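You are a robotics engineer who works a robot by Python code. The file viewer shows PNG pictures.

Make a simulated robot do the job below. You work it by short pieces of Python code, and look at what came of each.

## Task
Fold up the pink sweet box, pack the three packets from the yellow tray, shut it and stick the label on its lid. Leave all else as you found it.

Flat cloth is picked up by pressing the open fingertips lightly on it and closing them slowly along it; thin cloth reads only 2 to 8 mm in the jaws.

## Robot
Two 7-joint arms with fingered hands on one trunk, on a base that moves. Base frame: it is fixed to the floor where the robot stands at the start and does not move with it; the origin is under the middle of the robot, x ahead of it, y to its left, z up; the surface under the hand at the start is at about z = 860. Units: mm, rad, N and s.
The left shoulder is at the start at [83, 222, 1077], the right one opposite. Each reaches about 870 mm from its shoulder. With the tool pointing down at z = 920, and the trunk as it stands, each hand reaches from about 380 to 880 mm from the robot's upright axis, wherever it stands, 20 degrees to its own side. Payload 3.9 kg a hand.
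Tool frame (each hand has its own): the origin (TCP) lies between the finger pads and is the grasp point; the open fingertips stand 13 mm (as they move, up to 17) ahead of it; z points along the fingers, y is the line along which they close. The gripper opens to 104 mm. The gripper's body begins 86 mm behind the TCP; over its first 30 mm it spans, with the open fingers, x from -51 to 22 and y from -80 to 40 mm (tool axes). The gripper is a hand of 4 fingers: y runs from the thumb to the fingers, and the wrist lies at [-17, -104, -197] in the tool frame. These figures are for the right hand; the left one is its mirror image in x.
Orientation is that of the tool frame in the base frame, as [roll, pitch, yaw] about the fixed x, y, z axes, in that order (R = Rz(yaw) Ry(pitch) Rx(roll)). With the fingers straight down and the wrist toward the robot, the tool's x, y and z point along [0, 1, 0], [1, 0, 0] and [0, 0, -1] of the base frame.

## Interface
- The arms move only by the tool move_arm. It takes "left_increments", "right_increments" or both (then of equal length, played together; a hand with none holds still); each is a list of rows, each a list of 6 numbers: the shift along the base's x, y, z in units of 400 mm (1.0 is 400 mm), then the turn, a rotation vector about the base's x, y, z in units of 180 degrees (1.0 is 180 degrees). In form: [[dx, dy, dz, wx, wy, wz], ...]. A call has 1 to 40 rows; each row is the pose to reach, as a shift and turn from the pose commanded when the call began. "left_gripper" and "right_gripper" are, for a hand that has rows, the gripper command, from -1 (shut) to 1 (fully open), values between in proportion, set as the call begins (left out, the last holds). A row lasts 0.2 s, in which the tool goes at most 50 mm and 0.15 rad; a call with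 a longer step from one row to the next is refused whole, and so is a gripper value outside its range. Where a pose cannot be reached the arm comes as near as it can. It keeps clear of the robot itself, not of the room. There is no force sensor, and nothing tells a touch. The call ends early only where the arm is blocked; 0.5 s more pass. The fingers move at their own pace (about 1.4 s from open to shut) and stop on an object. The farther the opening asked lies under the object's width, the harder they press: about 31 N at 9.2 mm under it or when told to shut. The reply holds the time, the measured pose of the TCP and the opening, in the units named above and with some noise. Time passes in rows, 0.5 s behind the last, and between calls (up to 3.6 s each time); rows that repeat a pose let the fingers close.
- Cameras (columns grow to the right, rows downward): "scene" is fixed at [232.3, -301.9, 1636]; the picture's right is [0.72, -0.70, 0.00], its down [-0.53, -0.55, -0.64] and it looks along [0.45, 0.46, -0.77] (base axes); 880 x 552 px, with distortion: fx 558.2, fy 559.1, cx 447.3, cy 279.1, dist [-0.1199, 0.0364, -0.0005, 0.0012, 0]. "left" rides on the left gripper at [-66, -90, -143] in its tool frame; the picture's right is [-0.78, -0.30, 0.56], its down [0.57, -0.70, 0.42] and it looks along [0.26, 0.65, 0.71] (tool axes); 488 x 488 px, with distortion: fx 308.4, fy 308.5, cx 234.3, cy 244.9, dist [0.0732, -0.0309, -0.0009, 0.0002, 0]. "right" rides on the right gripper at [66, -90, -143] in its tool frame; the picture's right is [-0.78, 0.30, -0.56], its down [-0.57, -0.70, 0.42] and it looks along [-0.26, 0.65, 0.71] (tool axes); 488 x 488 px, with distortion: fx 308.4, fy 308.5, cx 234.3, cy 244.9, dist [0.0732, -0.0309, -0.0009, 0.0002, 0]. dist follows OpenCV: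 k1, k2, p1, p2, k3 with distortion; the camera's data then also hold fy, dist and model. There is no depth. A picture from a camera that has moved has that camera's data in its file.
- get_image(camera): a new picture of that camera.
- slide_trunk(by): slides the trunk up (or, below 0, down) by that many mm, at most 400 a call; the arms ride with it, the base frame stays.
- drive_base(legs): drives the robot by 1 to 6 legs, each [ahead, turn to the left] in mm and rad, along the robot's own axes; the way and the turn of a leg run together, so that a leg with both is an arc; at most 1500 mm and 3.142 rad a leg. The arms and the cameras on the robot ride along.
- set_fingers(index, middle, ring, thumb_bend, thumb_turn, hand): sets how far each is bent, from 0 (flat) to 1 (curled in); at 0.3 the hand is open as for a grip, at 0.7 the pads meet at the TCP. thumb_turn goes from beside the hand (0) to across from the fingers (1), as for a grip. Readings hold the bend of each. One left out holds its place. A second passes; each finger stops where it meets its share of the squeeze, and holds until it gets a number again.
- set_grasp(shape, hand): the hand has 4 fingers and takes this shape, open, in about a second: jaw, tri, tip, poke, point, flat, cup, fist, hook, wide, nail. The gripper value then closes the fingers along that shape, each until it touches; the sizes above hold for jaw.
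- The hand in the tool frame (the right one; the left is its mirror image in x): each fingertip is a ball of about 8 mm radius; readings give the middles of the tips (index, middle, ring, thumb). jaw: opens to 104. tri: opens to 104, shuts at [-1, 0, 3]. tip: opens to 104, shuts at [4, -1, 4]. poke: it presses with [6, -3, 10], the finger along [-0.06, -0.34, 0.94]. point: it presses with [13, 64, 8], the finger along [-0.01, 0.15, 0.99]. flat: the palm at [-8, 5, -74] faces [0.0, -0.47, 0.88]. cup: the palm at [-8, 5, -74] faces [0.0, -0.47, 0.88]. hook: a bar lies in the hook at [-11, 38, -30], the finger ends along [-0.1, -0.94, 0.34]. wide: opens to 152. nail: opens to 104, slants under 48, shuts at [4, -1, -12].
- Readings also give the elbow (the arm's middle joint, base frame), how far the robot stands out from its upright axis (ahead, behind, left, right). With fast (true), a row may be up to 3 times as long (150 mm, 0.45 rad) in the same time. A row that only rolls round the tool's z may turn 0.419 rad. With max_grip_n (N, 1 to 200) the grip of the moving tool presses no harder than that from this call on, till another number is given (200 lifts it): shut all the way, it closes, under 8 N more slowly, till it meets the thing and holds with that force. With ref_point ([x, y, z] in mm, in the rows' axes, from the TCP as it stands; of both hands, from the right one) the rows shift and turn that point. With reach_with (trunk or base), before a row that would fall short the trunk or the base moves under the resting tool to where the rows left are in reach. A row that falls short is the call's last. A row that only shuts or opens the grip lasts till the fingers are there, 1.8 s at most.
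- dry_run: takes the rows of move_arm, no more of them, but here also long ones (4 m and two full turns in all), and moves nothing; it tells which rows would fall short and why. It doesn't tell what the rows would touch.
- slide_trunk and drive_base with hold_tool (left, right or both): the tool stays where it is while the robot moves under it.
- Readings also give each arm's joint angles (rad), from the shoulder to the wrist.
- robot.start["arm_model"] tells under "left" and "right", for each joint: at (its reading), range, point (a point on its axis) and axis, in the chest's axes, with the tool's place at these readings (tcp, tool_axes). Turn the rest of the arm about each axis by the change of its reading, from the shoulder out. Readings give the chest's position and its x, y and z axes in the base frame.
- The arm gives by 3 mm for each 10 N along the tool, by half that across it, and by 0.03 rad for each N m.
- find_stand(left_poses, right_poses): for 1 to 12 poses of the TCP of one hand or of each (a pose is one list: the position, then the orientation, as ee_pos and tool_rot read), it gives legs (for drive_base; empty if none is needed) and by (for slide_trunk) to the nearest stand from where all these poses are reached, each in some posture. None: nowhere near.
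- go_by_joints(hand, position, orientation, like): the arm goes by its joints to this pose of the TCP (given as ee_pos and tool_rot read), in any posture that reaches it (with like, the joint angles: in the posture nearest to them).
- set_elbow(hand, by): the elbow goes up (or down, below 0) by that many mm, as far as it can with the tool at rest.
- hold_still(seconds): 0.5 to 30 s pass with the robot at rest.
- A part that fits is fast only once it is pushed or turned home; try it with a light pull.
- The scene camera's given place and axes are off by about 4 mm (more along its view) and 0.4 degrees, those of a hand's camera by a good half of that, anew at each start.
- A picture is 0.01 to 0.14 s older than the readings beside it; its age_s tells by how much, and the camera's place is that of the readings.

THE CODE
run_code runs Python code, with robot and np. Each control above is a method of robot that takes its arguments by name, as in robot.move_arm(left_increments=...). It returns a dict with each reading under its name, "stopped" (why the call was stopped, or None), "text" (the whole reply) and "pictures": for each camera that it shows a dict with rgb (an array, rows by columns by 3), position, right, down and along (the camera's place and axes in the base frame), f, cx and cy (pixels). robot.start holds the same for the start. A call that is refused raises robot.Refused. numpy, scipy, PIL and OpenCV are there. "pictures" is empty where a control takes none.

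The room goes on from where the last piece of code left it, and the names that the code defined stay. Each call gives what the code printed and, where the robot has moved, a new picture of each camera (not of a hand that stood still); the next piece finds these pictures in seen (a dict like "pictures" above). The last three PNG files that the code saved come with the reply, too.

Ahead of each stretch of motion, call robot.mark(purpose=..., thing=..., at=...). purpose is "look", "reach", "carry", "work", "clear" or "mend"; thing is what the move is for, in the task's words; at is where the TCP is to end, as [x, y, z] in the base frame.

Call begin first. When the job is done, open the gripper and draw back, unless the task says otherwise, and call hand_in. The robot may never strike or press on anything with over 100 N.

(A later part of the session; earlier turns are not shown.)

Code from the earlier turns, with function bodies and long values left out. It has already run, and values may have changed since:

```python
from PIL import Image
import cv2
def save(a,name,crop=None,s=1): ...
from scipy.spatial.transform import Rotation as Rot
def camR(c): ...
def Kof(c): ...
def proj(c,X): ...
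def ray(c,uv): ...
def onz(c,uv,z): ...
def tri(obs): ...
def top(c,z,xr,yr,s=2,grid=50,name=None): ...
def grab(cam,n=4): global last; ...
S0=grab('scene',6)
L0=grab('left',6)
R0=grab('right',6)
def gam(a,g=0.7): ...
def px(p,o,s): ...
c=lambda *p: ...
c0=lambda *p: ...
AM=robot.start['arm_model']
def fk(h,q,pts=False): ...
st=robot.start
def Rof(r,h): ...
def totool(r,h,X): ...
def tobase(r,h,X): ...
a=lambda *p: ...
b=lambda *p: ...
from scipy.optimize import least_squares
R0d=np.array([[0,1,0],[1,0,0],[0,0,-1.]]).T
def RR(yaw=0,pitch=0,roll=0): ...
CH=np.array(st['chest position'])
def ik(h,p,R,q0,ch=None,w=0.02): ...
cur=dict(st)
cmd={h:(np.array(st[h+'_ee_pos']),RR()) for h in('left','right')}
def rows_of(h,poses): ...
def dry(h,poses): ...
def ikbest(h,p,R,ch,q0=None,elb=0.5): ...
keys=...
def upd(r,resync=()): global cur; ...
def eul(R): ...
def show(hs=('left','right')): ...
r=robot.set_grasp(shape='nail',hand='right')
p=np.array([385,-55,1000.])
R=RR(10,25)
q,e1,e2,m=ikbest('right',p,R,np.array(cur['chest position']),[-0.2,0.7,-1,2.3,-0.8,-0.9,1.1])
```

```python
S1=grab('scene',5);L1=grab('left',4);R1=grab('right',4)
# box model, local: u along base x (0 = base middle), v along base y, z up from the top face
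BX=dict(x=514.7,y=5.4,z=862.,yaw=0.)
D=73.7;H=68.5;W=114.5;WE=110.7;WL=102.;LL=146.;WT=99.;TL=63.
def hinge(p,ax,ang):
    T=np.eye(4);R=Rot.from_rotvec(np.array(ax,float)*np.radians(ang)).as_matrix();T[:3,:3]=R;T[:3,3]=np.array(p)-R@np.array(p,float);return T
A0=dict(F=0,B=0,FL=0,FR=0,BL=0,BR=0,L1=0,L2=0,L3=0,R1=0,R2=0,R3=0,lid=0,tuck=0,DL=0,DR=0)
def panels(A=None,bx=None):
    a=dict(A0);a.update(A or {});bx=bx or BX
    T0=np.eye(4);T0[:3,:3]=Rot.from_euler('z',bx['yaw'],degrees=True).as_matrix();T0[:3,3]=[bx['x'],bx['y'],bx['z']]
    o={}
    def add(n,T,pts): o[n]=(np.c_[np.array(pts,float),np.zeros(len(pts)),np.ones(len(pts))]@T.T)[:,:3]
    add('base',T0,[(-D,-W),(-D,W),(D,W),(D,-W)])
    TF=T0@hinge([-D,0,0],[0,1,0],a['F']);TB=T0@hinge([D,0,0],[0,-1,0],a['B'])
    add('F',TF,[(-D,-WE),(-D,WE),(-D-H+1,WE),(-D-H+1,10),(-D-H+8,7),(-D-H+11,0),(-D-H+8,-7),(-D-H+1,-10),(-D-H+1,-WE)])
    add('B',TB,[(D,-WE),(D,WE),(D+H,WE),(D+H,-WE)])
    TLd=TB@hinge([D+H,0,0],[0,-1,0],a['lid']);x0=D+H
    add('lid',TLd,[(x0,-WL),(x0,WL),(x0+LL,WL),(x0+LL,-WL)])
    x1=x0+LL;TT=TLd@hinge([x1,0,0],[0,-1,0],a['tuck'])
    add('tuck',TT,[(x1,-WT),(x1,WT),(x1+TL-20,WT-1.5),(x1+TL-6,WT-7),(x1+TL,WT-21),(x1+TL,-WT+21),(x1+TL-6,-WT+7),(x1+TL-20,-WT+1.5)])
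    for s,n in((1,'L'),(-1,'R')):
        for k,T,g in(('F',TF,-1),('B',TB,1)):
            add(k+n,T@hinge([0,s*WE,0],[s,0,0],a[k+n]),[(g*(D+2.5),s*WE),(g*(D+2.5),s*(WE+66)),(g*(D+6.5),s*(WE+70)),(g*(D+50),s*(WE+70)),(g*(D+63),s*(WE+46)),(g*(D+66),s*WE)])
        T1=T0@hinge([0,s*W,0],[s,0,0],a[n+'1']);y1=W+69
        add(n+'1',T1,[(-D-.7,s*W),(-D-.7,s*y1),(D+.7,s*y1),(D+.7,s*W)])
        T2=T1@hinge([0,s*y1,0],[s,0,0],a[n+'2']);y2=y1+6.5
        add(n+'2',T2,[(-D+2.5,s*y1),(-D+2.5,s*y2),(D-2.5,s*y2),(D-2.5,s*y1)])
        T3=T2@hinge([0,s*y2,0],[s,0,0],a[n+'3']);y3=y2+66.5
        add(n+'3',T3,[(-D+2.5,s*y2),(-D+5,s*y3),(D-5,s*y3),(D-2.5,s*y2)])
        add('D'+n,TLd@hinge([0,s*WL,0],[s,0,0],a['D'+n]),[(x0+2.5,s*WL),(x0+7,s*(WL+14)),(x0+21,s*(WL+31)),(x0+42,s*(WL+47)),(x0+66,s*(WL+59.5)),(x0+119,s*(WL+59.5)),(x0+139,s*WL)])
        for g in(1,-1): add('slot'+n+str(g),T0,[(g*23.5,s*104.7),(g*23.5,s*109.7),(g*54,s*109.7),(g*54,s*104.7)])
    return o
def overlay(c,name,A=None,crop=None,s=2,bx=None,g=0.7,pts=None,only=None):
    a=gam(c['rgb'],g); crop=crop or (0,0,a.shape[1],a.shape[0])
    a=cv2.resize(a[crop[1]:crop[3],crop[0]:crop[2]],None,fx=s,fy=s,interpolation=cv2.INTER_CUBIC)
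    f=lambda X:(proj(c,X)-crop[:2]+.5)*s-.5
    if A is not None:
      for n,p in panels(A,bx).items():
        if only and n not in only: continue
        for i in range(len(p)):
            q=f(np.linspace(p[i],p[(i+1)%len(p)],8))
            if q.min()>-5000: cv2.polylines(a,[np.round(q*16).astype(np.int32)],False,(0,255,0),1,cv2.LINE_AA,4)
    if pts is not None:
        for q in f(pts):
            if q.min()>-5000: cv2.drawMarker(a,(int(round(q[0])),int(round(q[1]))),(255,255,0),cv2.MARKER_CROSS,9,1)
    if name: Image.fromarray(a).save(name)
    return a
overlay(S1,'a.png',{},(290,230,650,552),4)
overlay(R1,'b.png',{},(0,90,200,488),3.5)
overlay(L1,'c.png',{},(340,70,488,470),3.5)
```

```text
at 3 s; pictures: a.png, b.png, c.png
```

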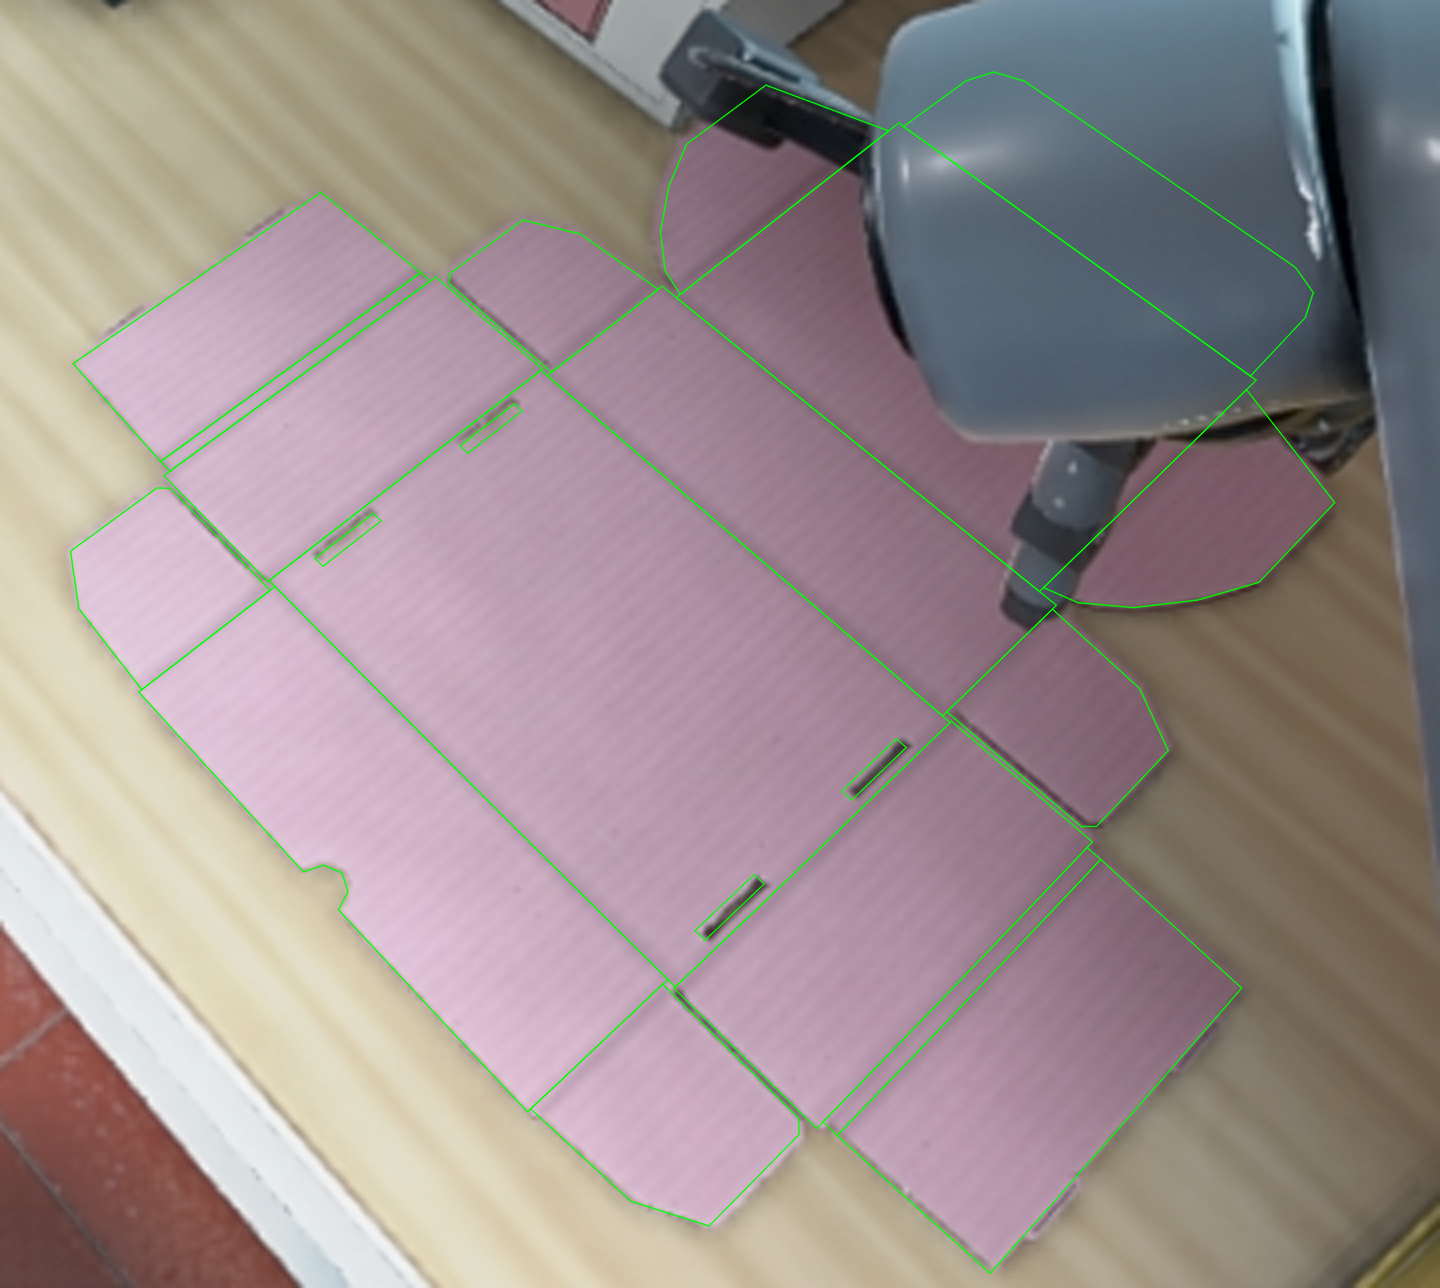

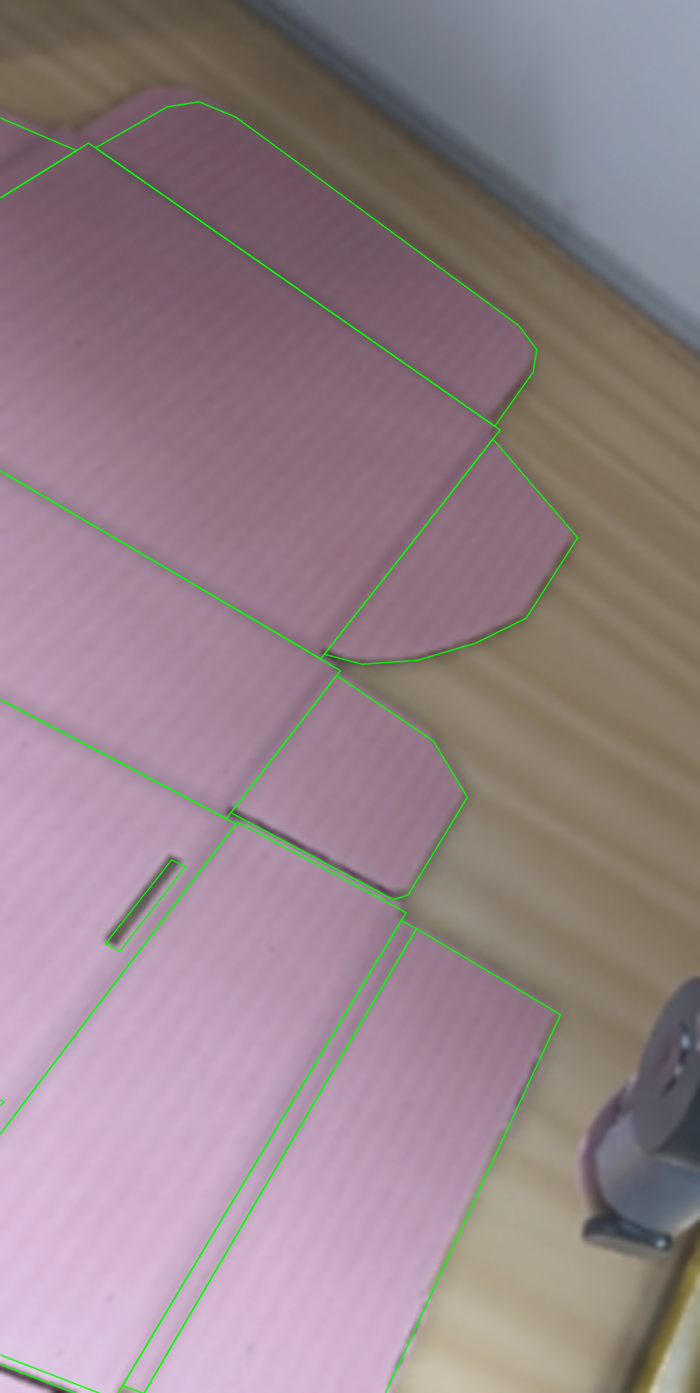

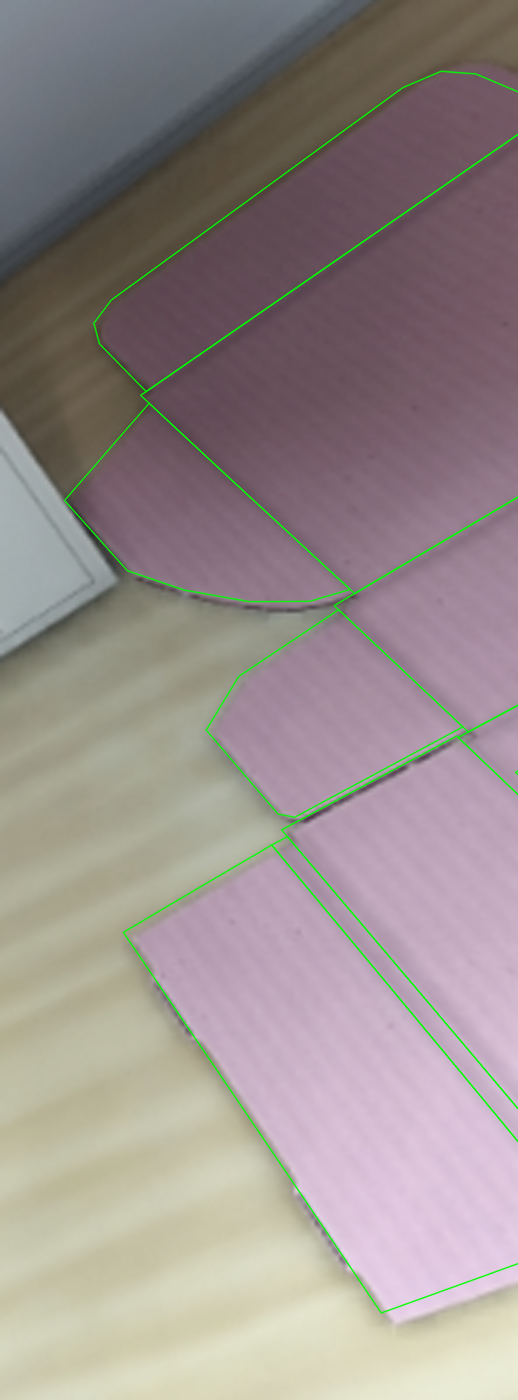

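```python
ch=np.array(cur['chest position'])
p=np.array([470,-90,1010.]);R=RR(15,5)
q,e1,e2,m=ikbest('right',p,R,ch,[0.0,0.9,-0.7,2.3,-0.2,-0.9,0.8]); print(q.round(2),e1,e2,m)
qq=q
for pp,y,pi in [((420,-70,950),15,15),((385,-55,900),15,25),((385,-55,875),15,30),((420,-55,930),15,30),((480,-55,930),15,30)]:
    qq,e1,e2,m=ikbest('right',np.array(pp),RR(y,pi),ch,qq); print(pp,qq.round(2),round(e1,1),round(e2,1),round(m,2),(fk('right',qq,True)[2][3]+ch).round())
```

```text
[ 0.14  0.04 -0.47  2.37 -0.09 -1.76  0.23] 0.025216702485640254 0.029582628372462685 0.1421807261894399
(420, -70, 950) [-0.36  0.02 -0.71  2.45 -0.39 -1.25  0.16] 0.0 0.1 0.06 [ -13. -205.  944.]
(385, -55, 900) [-0.49  0.44 -0.84  2.37 -0.7  -0.8   0.73] 0.0 0.0 0.15 [ -57. -316.  977.]
(385, -55, 875) [-0.43  0.6  -0.86  2.25 -0.94 -0.69  1.14] 0.0 0.0 0.26 [ -38. -361.  989.]
(420, -55, 930) [-0.31  0.53 -0.83  2.36 -0.68 -0.84  0.87] 0.0 0.0 0.15 [  -6. -346.  970.]
(480, -55, 930) [-0.14  0.46 -0.76  2.25 -0.5  -0.86  0.79] 0.0 0.0 0.27 [  47. -333.  955.]
at 3 s; pictures: none, as the robot has not moved
```

```python
q,e1,e2,m=ikbest('right',p,R,ch,[0.4,1.3,-0.8,2.3,0.3,-1.0,1.0]); print(q.round(2),e1,e2,m,(fk('right',q,True)[2][3]+ch).round())
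robot.mark(purpose='reach',thing='front wall of the pink sweet box',at=list(p))
r=robot.go_by_joints(hand='right',position=list(p),orientation=eul(R),like=list(q)); upd(r); cmd['right']=(p,R); show(); print(r['right_elbow'])
```

```text
[ 0.15  0.09 -0.48  2.38 -0.05 -1.76  0.28] 0.02627321536957324 0.023715417910998265 0.13448637309232092 [ 143. -233.  941.]
t 7.8 stopped None chest [-0.1, 0.1, 1221.7]
left [531.5, 290.8, 1212.2] err [-0.9  0.8 -0.4] [ 0.    -0.001  0.   ] gap 103.4 jaw q [0.68, 1.21, -0.06, 2.17, 1.2, -1.77, 0.76]
    tips [[-11.7, 58.5, 3.0], [10.8, 59.9, 3.8], [34.9, 60.0, 0.1], [-0.7, -60.4, 0.6]] bend [0.3, 0.3, 0.3, 0.3, 0.98]
    base [[590.0, 279.1, 1209.2], [591.4, 301.6, 1208.4], [591.5, 325.7, 1212.1], [471.1, 290.1, 1211.6]]
right [470.5, -90.4, 1009.7] err [ 0.5 -0.4 -0.3] [-0.001  0.001 -0.002] gap 98.2 nail q [0.4, 0.8, -0.67, 2.48, 0.39, -1.57, 0.9]
    tips [[11.8, 57.9, 3.3], [-11.2, -3.6, -44.9], [-29.4, -6.8, -53.8], [-0.3, -60.0, 1.7]] bend [0.32, 0.93, 0.95, 0.3, 0.98]
    base [[523.5, -64.1, 1011.4], [466.2, -103.1, 1054.1], [467.1, -121.7, 1062.8], [413.0, -106.0, 1002.9]]
[202.0, -407.4, 1038.5]
at 8 s; pictures: scene, right
```

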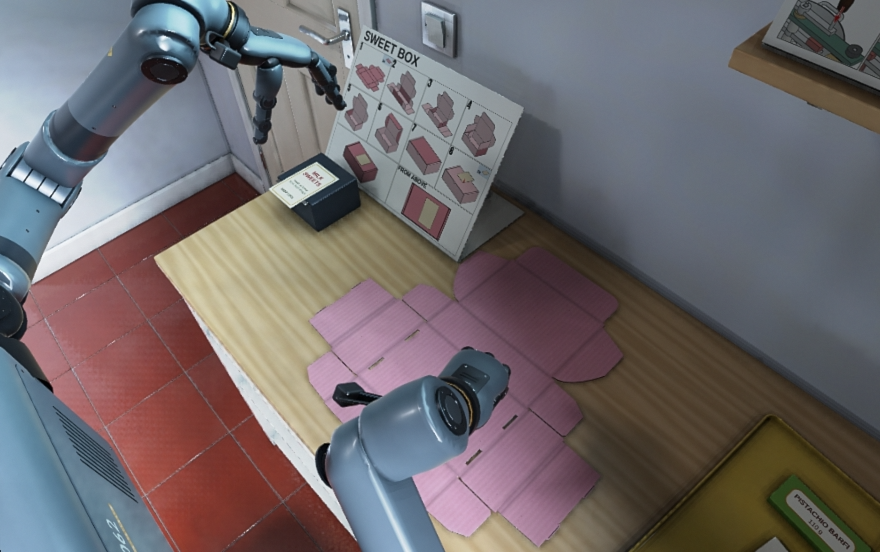

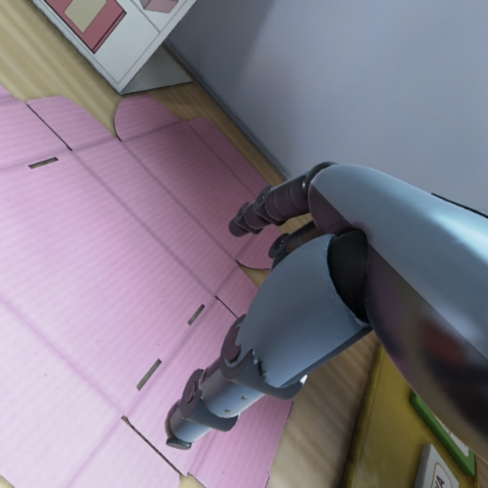

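```python
from scipy.spatial.transform import Slerp
def G(mm): return float(np.clip(mm/104*2-1,-1,1))
def plen(h,wps,v,w):
    P=[cmd[h][0]]+[np.array(a,float) for a,b in wps]; Rs=[cmd[h][1]]+[b for a,b in wps]
    d=[max(np.linalg.norm(P[i+1]-P[i])/v,Rot.from_matrix(Rs[i+1]@Rs[i].T).magnitude()/w,1e-3) for i in range(len(wps))]
    return P,Rs,np.r_[0,np.cumsum(d)]
def sample(h,wps,v,w,n):
    P,Rs,s=plen(h,wps,v,w); t=np.linspace(0,s[-1],n+1)[1:]; t[-1]=s[-1]
    P=np.array(P); pp=np.stack([np.interp(t,s,P[:,i]) for i in range(3)],1); rr=Slerp(s,Rot.from_matrix(np.array(Rs)))(t).as_matrix()
    return list(zip(pp,rr))
LOG=[]
def play(L=None,R=None,gl=None,gr=None,dry=False,quiet=False,**kw):
    "L,R: explicit lists of poses (rows)"
    a={}
    if L is not None and R is not None:
        n=max(len(L),len(R)); L=L+[L[-1]]*(n-len(L)); R=R+[R[-1]]*(n-len(R))
    for h,x,g in(('left',L,gl),('right',R,gr)):
        if x is not None:
            a[h+'_increments']=[[float(v) for v in row] for row in rows_of(h,x)]
            if g is not None and not dry: a[h+'_gripper']=G(g)
    if dry:
        t=robot.dry_run(**a)['text']; print('\n'.join(l for l in t.split('\n') if 'fingertips at' not in l)); return 'every row is in reach' in t
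    r=robot.move_arm(**a,**kw); upd(r); LOG.append(r)
    for h,x in(('left',L),('right',R)):
        if x is not None: cmd[h]=(np.array(x[-1][0],float),x[-1][1])
    extra=[l for l in r['text'].split('\n') if l.split(':')[0] not in r]
    if extra: print('NOTE',extra)
    if r['stopped'] or any('short' in l for l in extra):
        print('!!! stopped',r['stopped']); show(); upd(r,[h for h,x in(('left',L),('right',R)) if x is not None]); raise RuntimeError('stopped')
    if not quiet: show([h for h,x in(('left',L),('right',R)) if x is not None])
    return r
def mv(L=None,R=None,v=40,w=0.13,n=0,**kw):
    "L,R: waypoints; v mm a row"
    n=max([n]+[int(np.ceil(plen(h,x,v,w)[2][-1]-1e-6)) for h,x in(('left',L),('right',R)) if x is not None])
    return play(None if L is None else sample('left',L,v,w,n),None if R is None else sample('right',R,v,w,n),**kw)
R2=grab('right',3);S2=grab('scene',5)
Lw=[((525,110,1000),RR(-65,5)),((525,80,900),RR(-90,0))];Rw=[((385,-55,905),RR(15,25))]
if mv(Lw,Rw,dry=True):
    robot.mark(purpose='reach',thing='base and front wall of the pink sweet box',at=[385,-55,905])
    mv(Lw,Rw,gl=40,gr=30)
```

```text
every row is in reach
t 10.8 stopped None chest [-0.1, -0.1, 1221.3]
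left [525.1, 77.6, 899.2] err [ 0.1 -2.4 -0.8] [ 0.001 -0.001 -0.001] gap 40.6 jaw q [0.6, 0.73, -0.63, 1.83, 1.4, -1.32, -0.74]
    tips [[-9.1, 27.3, 3.7], [11.3, 28.5, 3.9], [32.3, 28.4, 0.8], [0.4, -28.6, 2.6]] bend [0.55, 0.54, 0.55, 0.54, 1.0]
    base [[516.0, 50.3, 895.5], [536.4, 49.1, 895.3], [557.4, 49.2, 898.4], [525.5, 106.2, 896.6]]
right [384.8, -56.6, 904.2] err [-0.2 -1.6 -0.8] [-0.001 -0.001 -0.003] gap 30.3 nail q [-0.26, 0.7, -0.96, 2.39, -0.72, -0.96, 1.05]
    tips [[9.1, 21.1, -12.0], [-10.6, -3.5, -45.9], [-29.4, -6.8, -53.8], [2.0, -22.8, -14.1]] bend [0.71, 0.93, 0.95, 0.5, 1.0]
    base [[396.0, -44.2, 924.0], [365.6, -72.6, 944.3], [364.3, -92.4, 950.1], [358.5, -61.5, 907.3]]
at 11 s; pictures: scene, right, left
```

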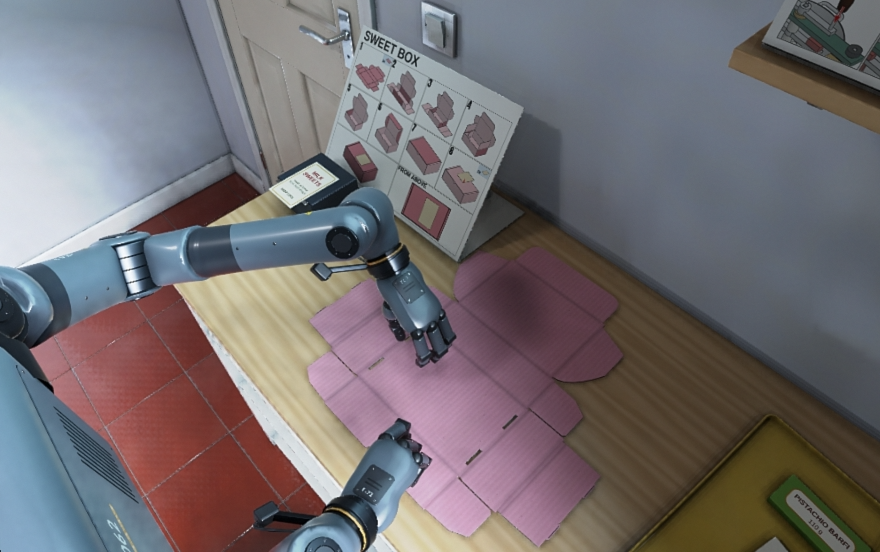

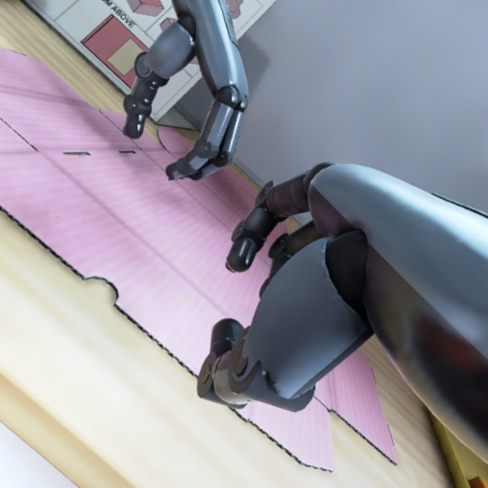

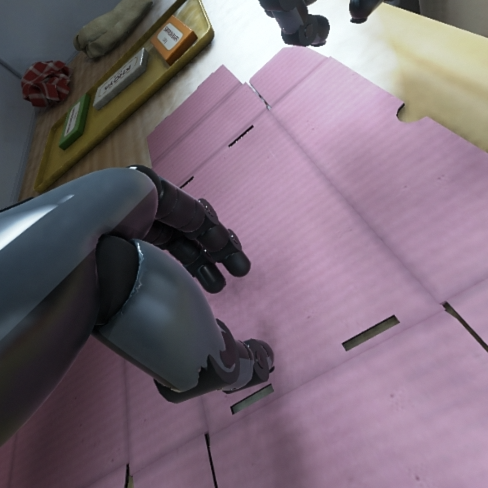

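```python
S3=grab('scene',4);L3=grab('left',4);R3=grab('right',4); r3=cur
overlay(R3,'a.png',None,(110,90,330,430),4.5,g=0.5,pts=np.r_[tobase(cur,'right',cur['right_fingertips']),tobase(cur,'left',cur['left_fingertips'])])
overlay(L3,'b.png',{},None,2.6,g=0.6,pts=np.r_[tobase(cur,'right',cur['right_fingertips']),tobase(cur,'left',cur['left_fingertips'])])
overlay(R3,'c.png',{},None,2.6,g=0.8)
```

```text
at 11 s; pictures: a.png, b.png, c.png
```

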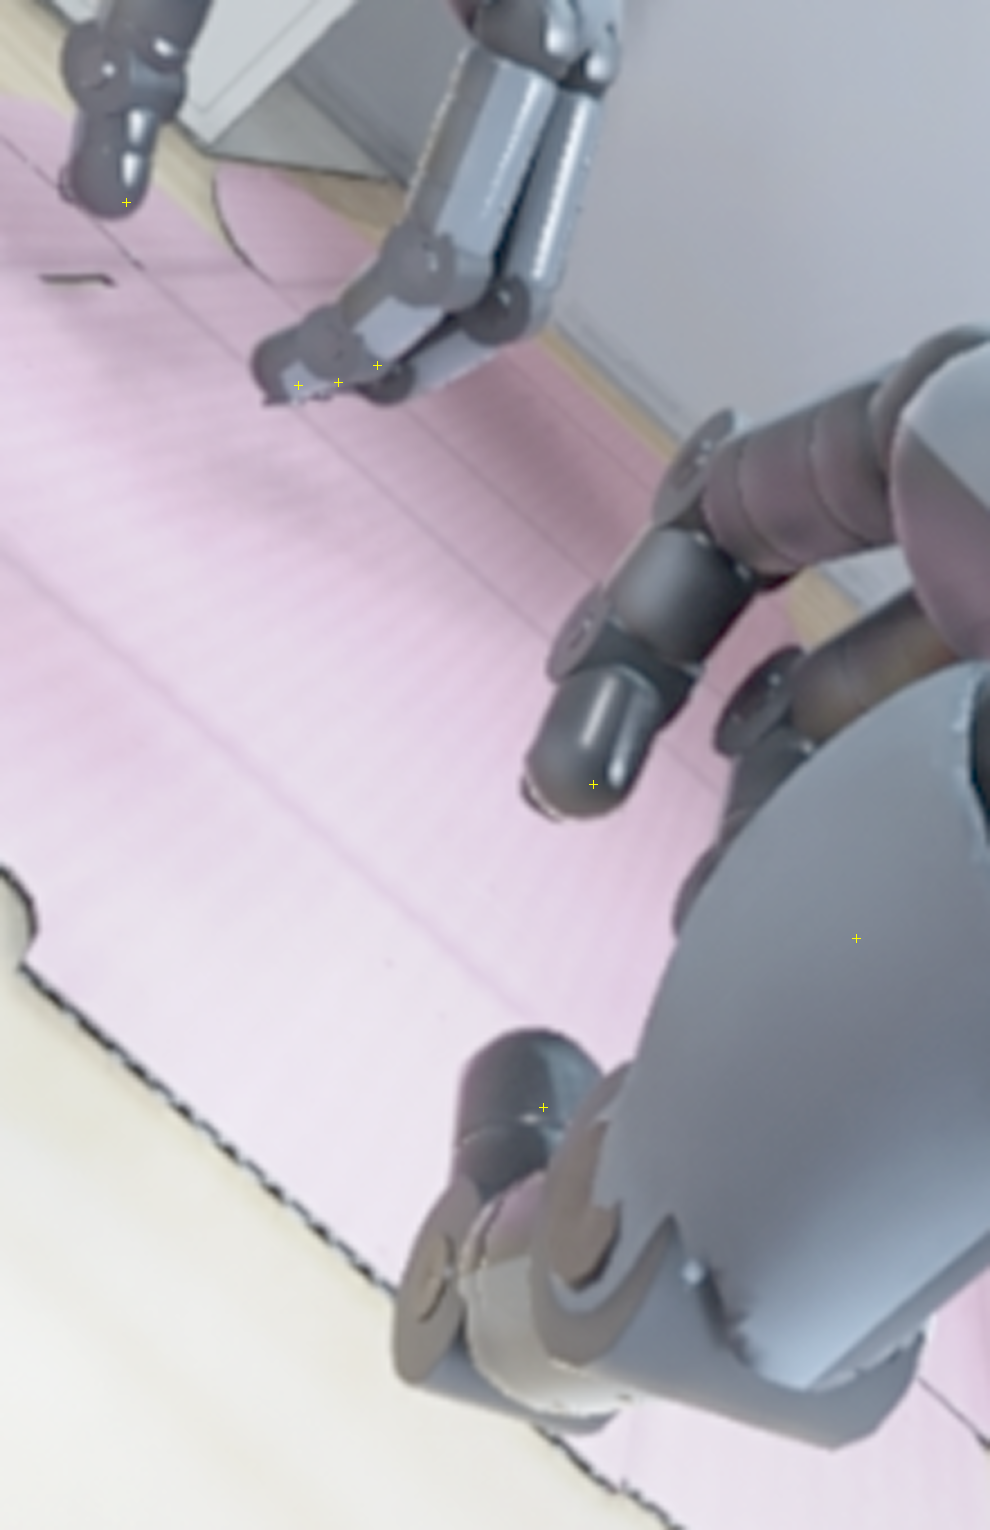

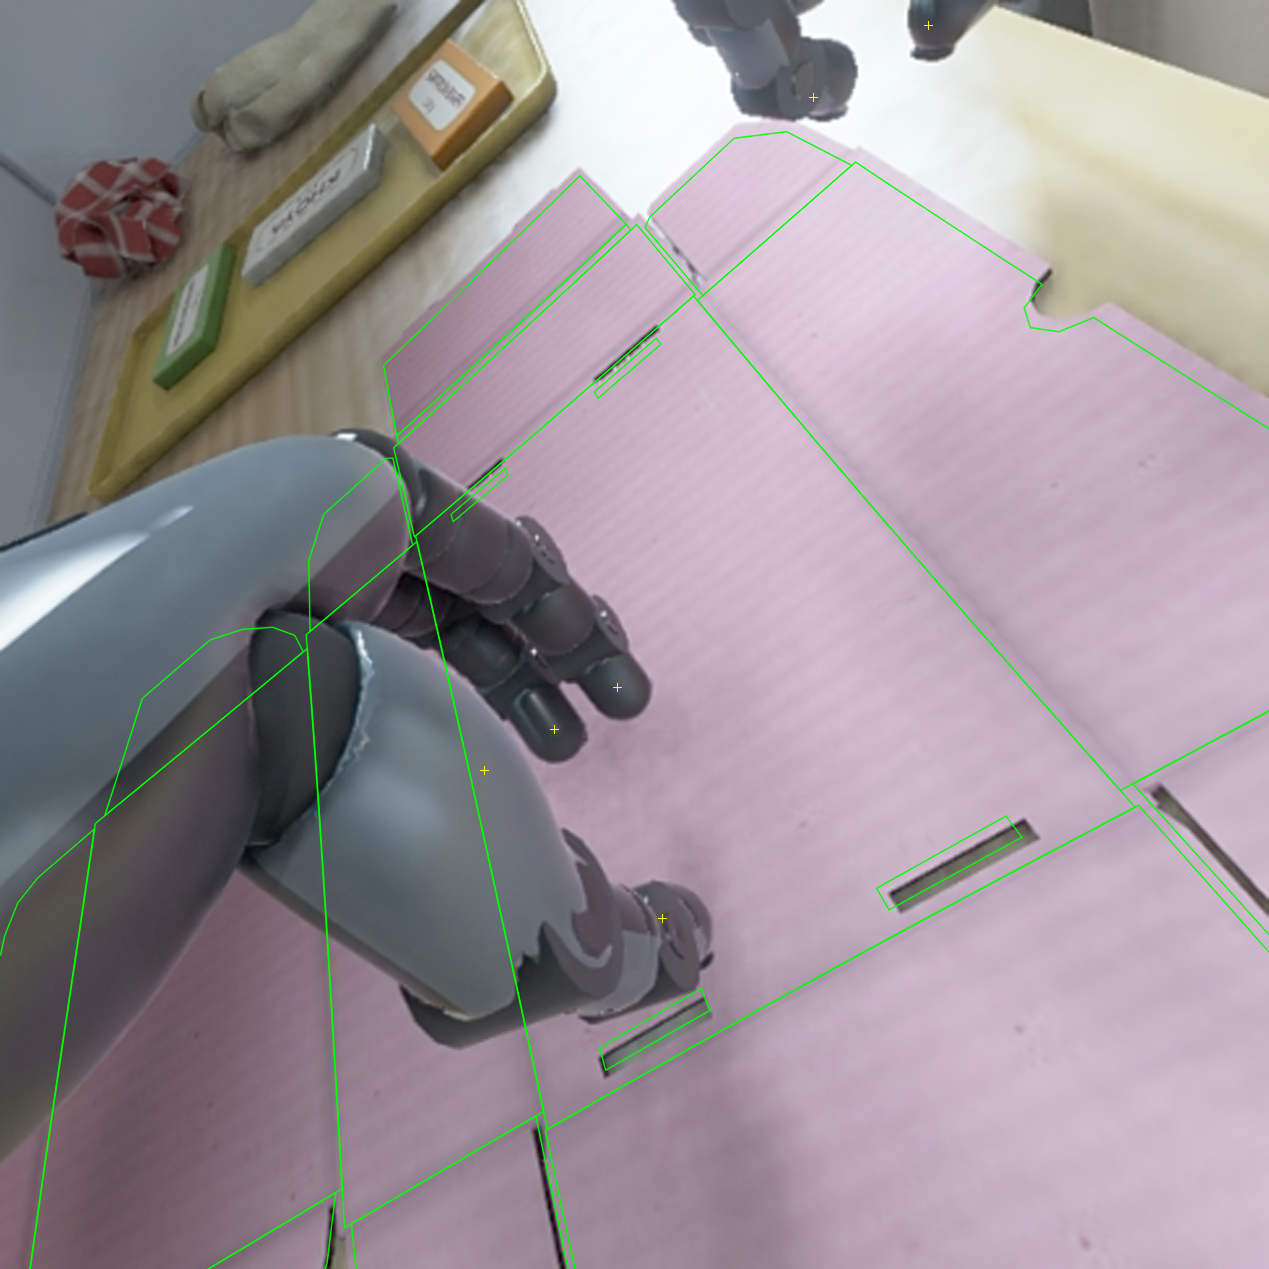

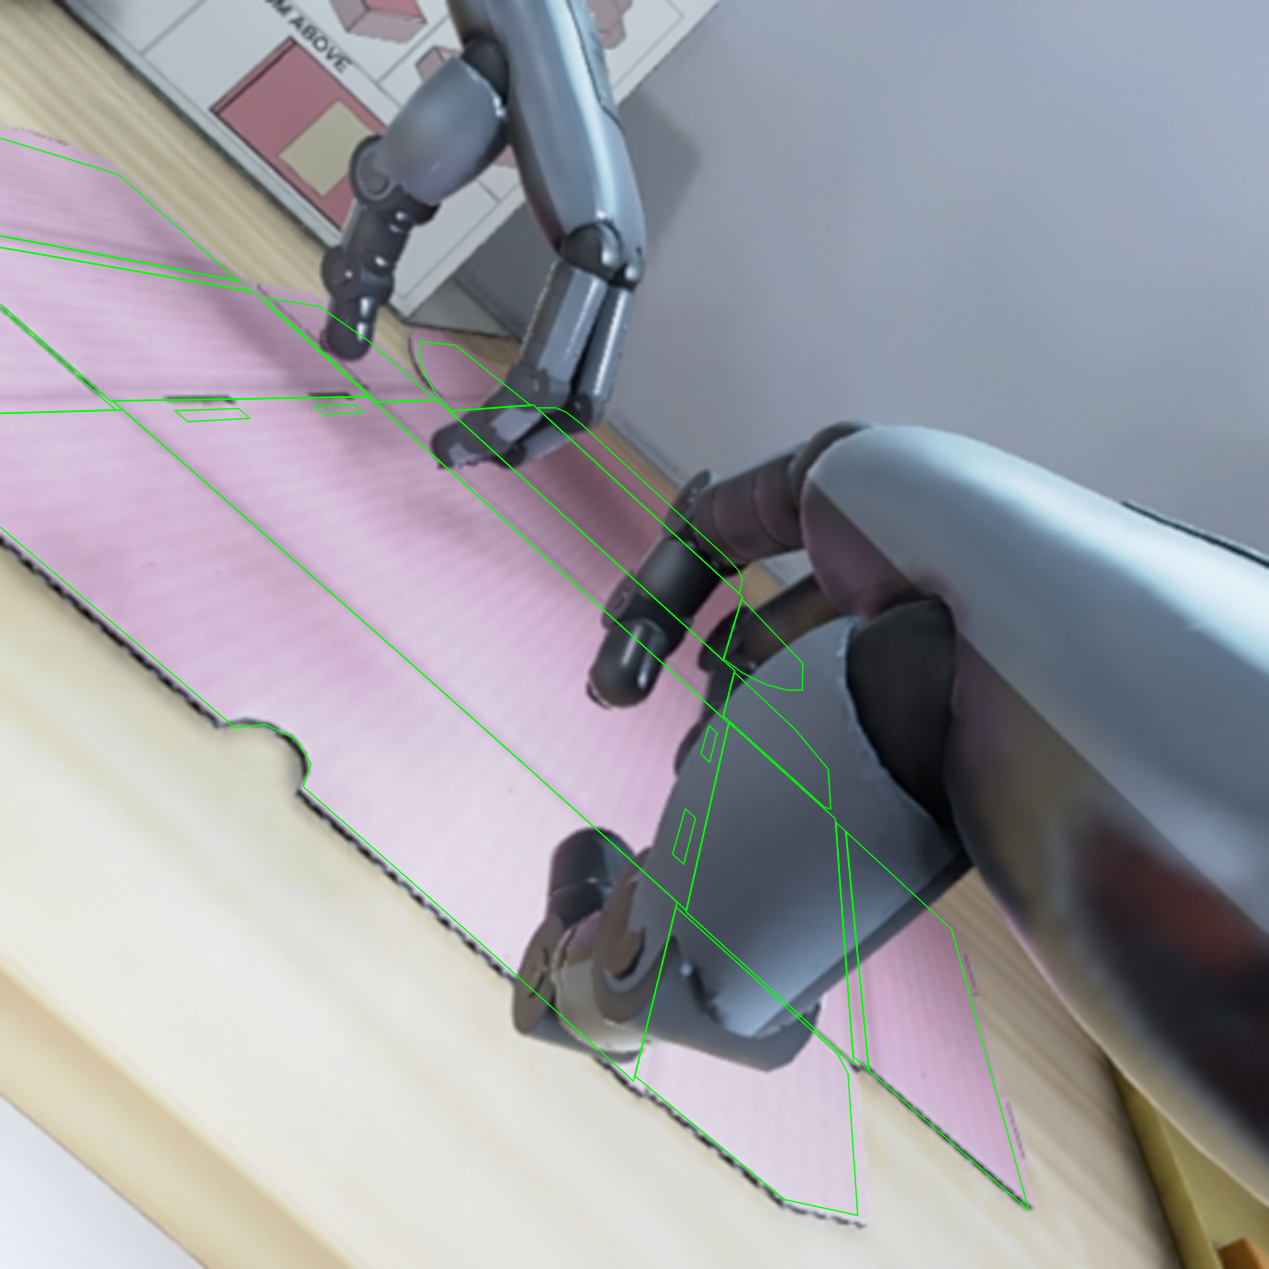

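```python
from scipy.ndimage import map_coordinates, gaussian_filter
VIEWS=[('scene',S0),('scene',S1),('scene',S2),('scene',S3),('left',L0),('left',L1),('left',L3),('right',R0),('right',R1),('right',R2),('right',R3)]
CAL={k:np.zeros(6) for k in('scene','left','right')}
def cal(k,c,d=None):
    d=CAL[k] if d is None else d
    raw=c.get('raw',c); Rc=camR(raw); c2=dict(raw); c2['raw']=raw
    c2['position']=raw['position']+d[:3]@Rc; Rn=Rot.from_rotvec(d[3:]/1000).as_matrix()@Rc
    c2['right'],c2['down'],c2['along']=Rn; return c2
def pinkness(c):
    a=c['rgb'].astype(float)+1; return gaussian_filter(((a[...,0]+a[...,2])/2-a[...,1])/(a.mean(2)+30),0.6)
def outline():
    o=panels({},dict(x=0,y=0,z=0,yaw=0)); E=[]
    def e(n,i,j): E.append((o[n][i],o[n][j],o[n].mean(0)))
    e('F',2,3);e('F',7,8);e('tuck',4,5);e('tuck',1,2);e('tuck',7,0)
    for n in 'LR':
        for k in 'FB': e(k+n,2,3);e(k+n,3,4);e(k+n,4,5)
        e(n+'3',0,1);e(n+'3',2,3); e('D'+n,4,5);e('D'+n,5,6)
        p,q=o[n+'3'][1],o[n+'3'][2]; E.append((p+(q-p)*.36,p+(q-p)*.64,o[n+'3'].mean(0)))
        for g in(1,-1):
            s=o['slot'+n+str(g)]
            for i in (0,2): E.append((s[i],s[(i+1)%4],s[i]+s[(i+1)%4]-s.mean(0)))
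    P=[];N=[]
    for a,b,m in E:
        d=(b-a)/np.linalg.norm(b-a); n=np.array([d[1],-d[0],0]); n*=np.sign(n@(a-m))
        L=np.linalg.norm(b-a)
        for t in ([.5] if L<10 else np.linspace(.15,.85,max(2,int(L/10)))): P.append(a+(b-a)*t);N.append(n)
    return np.array(P),np.array(N)
OP,ON=outline()
def place(P,b): return P@Rot.from_euler('z',b[3],degrees=True).as_matrix().T+b[:3]
def find(k,c,b,rng):
    c2=cal(k,c);pk=pinkness(c);X=place(OP,b);u=proj(c2,X);T=np.cross(ON,[0,0,1]);t=proj(c2,X+T)-u;n=np.c_[t[:,1],-t[:,0]];n/=np.linalg.norm(n,axis=1)[:,None]+1e-9
    n*=np.sign(np.sum(n*(proj(c2,X+ON)-u),1))[:,None];out=[];s=np.arange(-rng-2,rng+2.01,.25);lum=c['rgb'].mean(2)
    for i in range(len(u)):
        if not(8<u[i,0]<pk.shape[1]-8 and 8<u[i,1]<pk.shape[0]-8): continue
        q=u[i]+s[:,None]*n[i];v=map_coordinates(pk,[q[:,1],q[:,0]],order=1);rgb=c['rgb'][int(q[-1,1]),int(q[-1,0])].astype(float) if 0<q[-1,1]<pk.shape[0] and 0<q[-1,0]<pk.shape[1] else np.zeros(3)
        if v[:4].mean()<0.05 or v[:4].mean()-v[-4:].mean()<0.05 or rgb[0]<rgb[2]+5: continue
        th=(v[:4].mean()+v[-4:].mean())/2;j=np.argmax(v<th)
        if j==0: continue
        ss=s[j-1]+.25*(v[j-1]-th)/(v[j-1]-v[j]); out.append((i,u[i]+ss*n[i],n[i]))
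    return out
bb=np.array([514.7,5.4,863,0.])
for it,rng in enumerate((7,4,2.5)):
    obs=[find(k,c,bb,rng) for k,c in VIEWS]
    def f(x):
        res=[];C=dict(scene=x[4:10],left=x[10:16],right=x[16:22]);PP=place(OP*[x[22],x[23],1],x[:4])
        for (k,c),o in zip(VIEWS,obs):
            if not o: continue
            idx=[a[0] for a in o];u=proj(cal(k,c,C[k]),PP[idx]);res.append(np.sum((u-np.array([a[1] for a in o]))*np.array([a[2] for a in o]),1)*(0.5 if k=='scene' else 1))
        res.append(x[4:10]/[3,3,5,5,5,5]*2);res.append(x[10:16]/[2,2,3,3,3,3]*2);res.append(x[16:22]/[2,2,3,3,3,3]*2)
        return np.concatenate(res)
    s=least_squares(f,np.r_[bb,CAL['scene'],CAL['left'],CAL['right'],1,1],loss='soft_l1',f_scale=.7);x=s.x
    bb=x[:4];CAL=dict(scene=x[4:10],left=x[10:16],right=x[16:22]);print([len(o) for o in obs],np.median(abs(f(x))).round(2),bb.round(2),x[22:].round(4),{k:v.round(1).tolist() for k,v in CAL.items()})
BX=dict(x=bb[0],y=bb[1],z=bb[2],yaw=bb[3])
overlay(cal('left',L3),'b.png',{},None,2.6,g=0.6,pts=np.r_[tobase(cur,'right',cur['right_fingertips']),tobase(cur,'left',cur['left_fingertips'])])
overlay(cal('right',R3),'c.png',{},None,2.6,g=0.8,pts=np.r_[tobase(cur,'right',cur['right_fingertips']),tobase(cur,'left',cur['left_fingertips'])])
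```

```text
[113, 101, 116, 110, 46, 47, 13, 53, 55, 45, 53] 0.23 [5.1085e+02 2.2900e+00 8.6239e+02 2.5000e-01] [0.9967 1.0082] {'scene': [0.3, 1.7, -0.5, 3.3, 1.0, 0.0], 'left': [4.8, 4.8, -0.2, -6.5, 4.6, 1.0], 'right': [1.3, 1.2, 0.8, 9.8, -2.5, 1.0]}
[115, 105, 120, 118, 47, 47, 12, 53, 56, 48, 55] 0.23 [5.1054e+02 1.8900e+00 8.6248e+02 2.6000e-01] [0.9971 1.0084] {'scene': [0.3, 2.2, -1.1, 3.2, 1.0, 0.1], 'left': [4.8, 5.4, -0.4, -7.8, 3.9, 1.1], 'right': [1.7, 1.8, 0.9, 9.5, -2.2, 0.8]}
[117, 106, 121, 119, 47, 48, 12, 53, 56, 46, 60] 0.22 [5.1077e+02 2.0300e+00 8.6229e+02 2.5000e-01] [0.9974 1.009 ] {'scene': [0.4, 2.2, -0.9, 3.1, 1.0, -0.1], 'left': [4.9, 5.5, -0.1, -7.9, 4.5, 0.9], 'right': [1.8, 1.7, 0.8, 9.4, -2.1, 1.0]}
at 11 s; pictures: b.png, c.png
```

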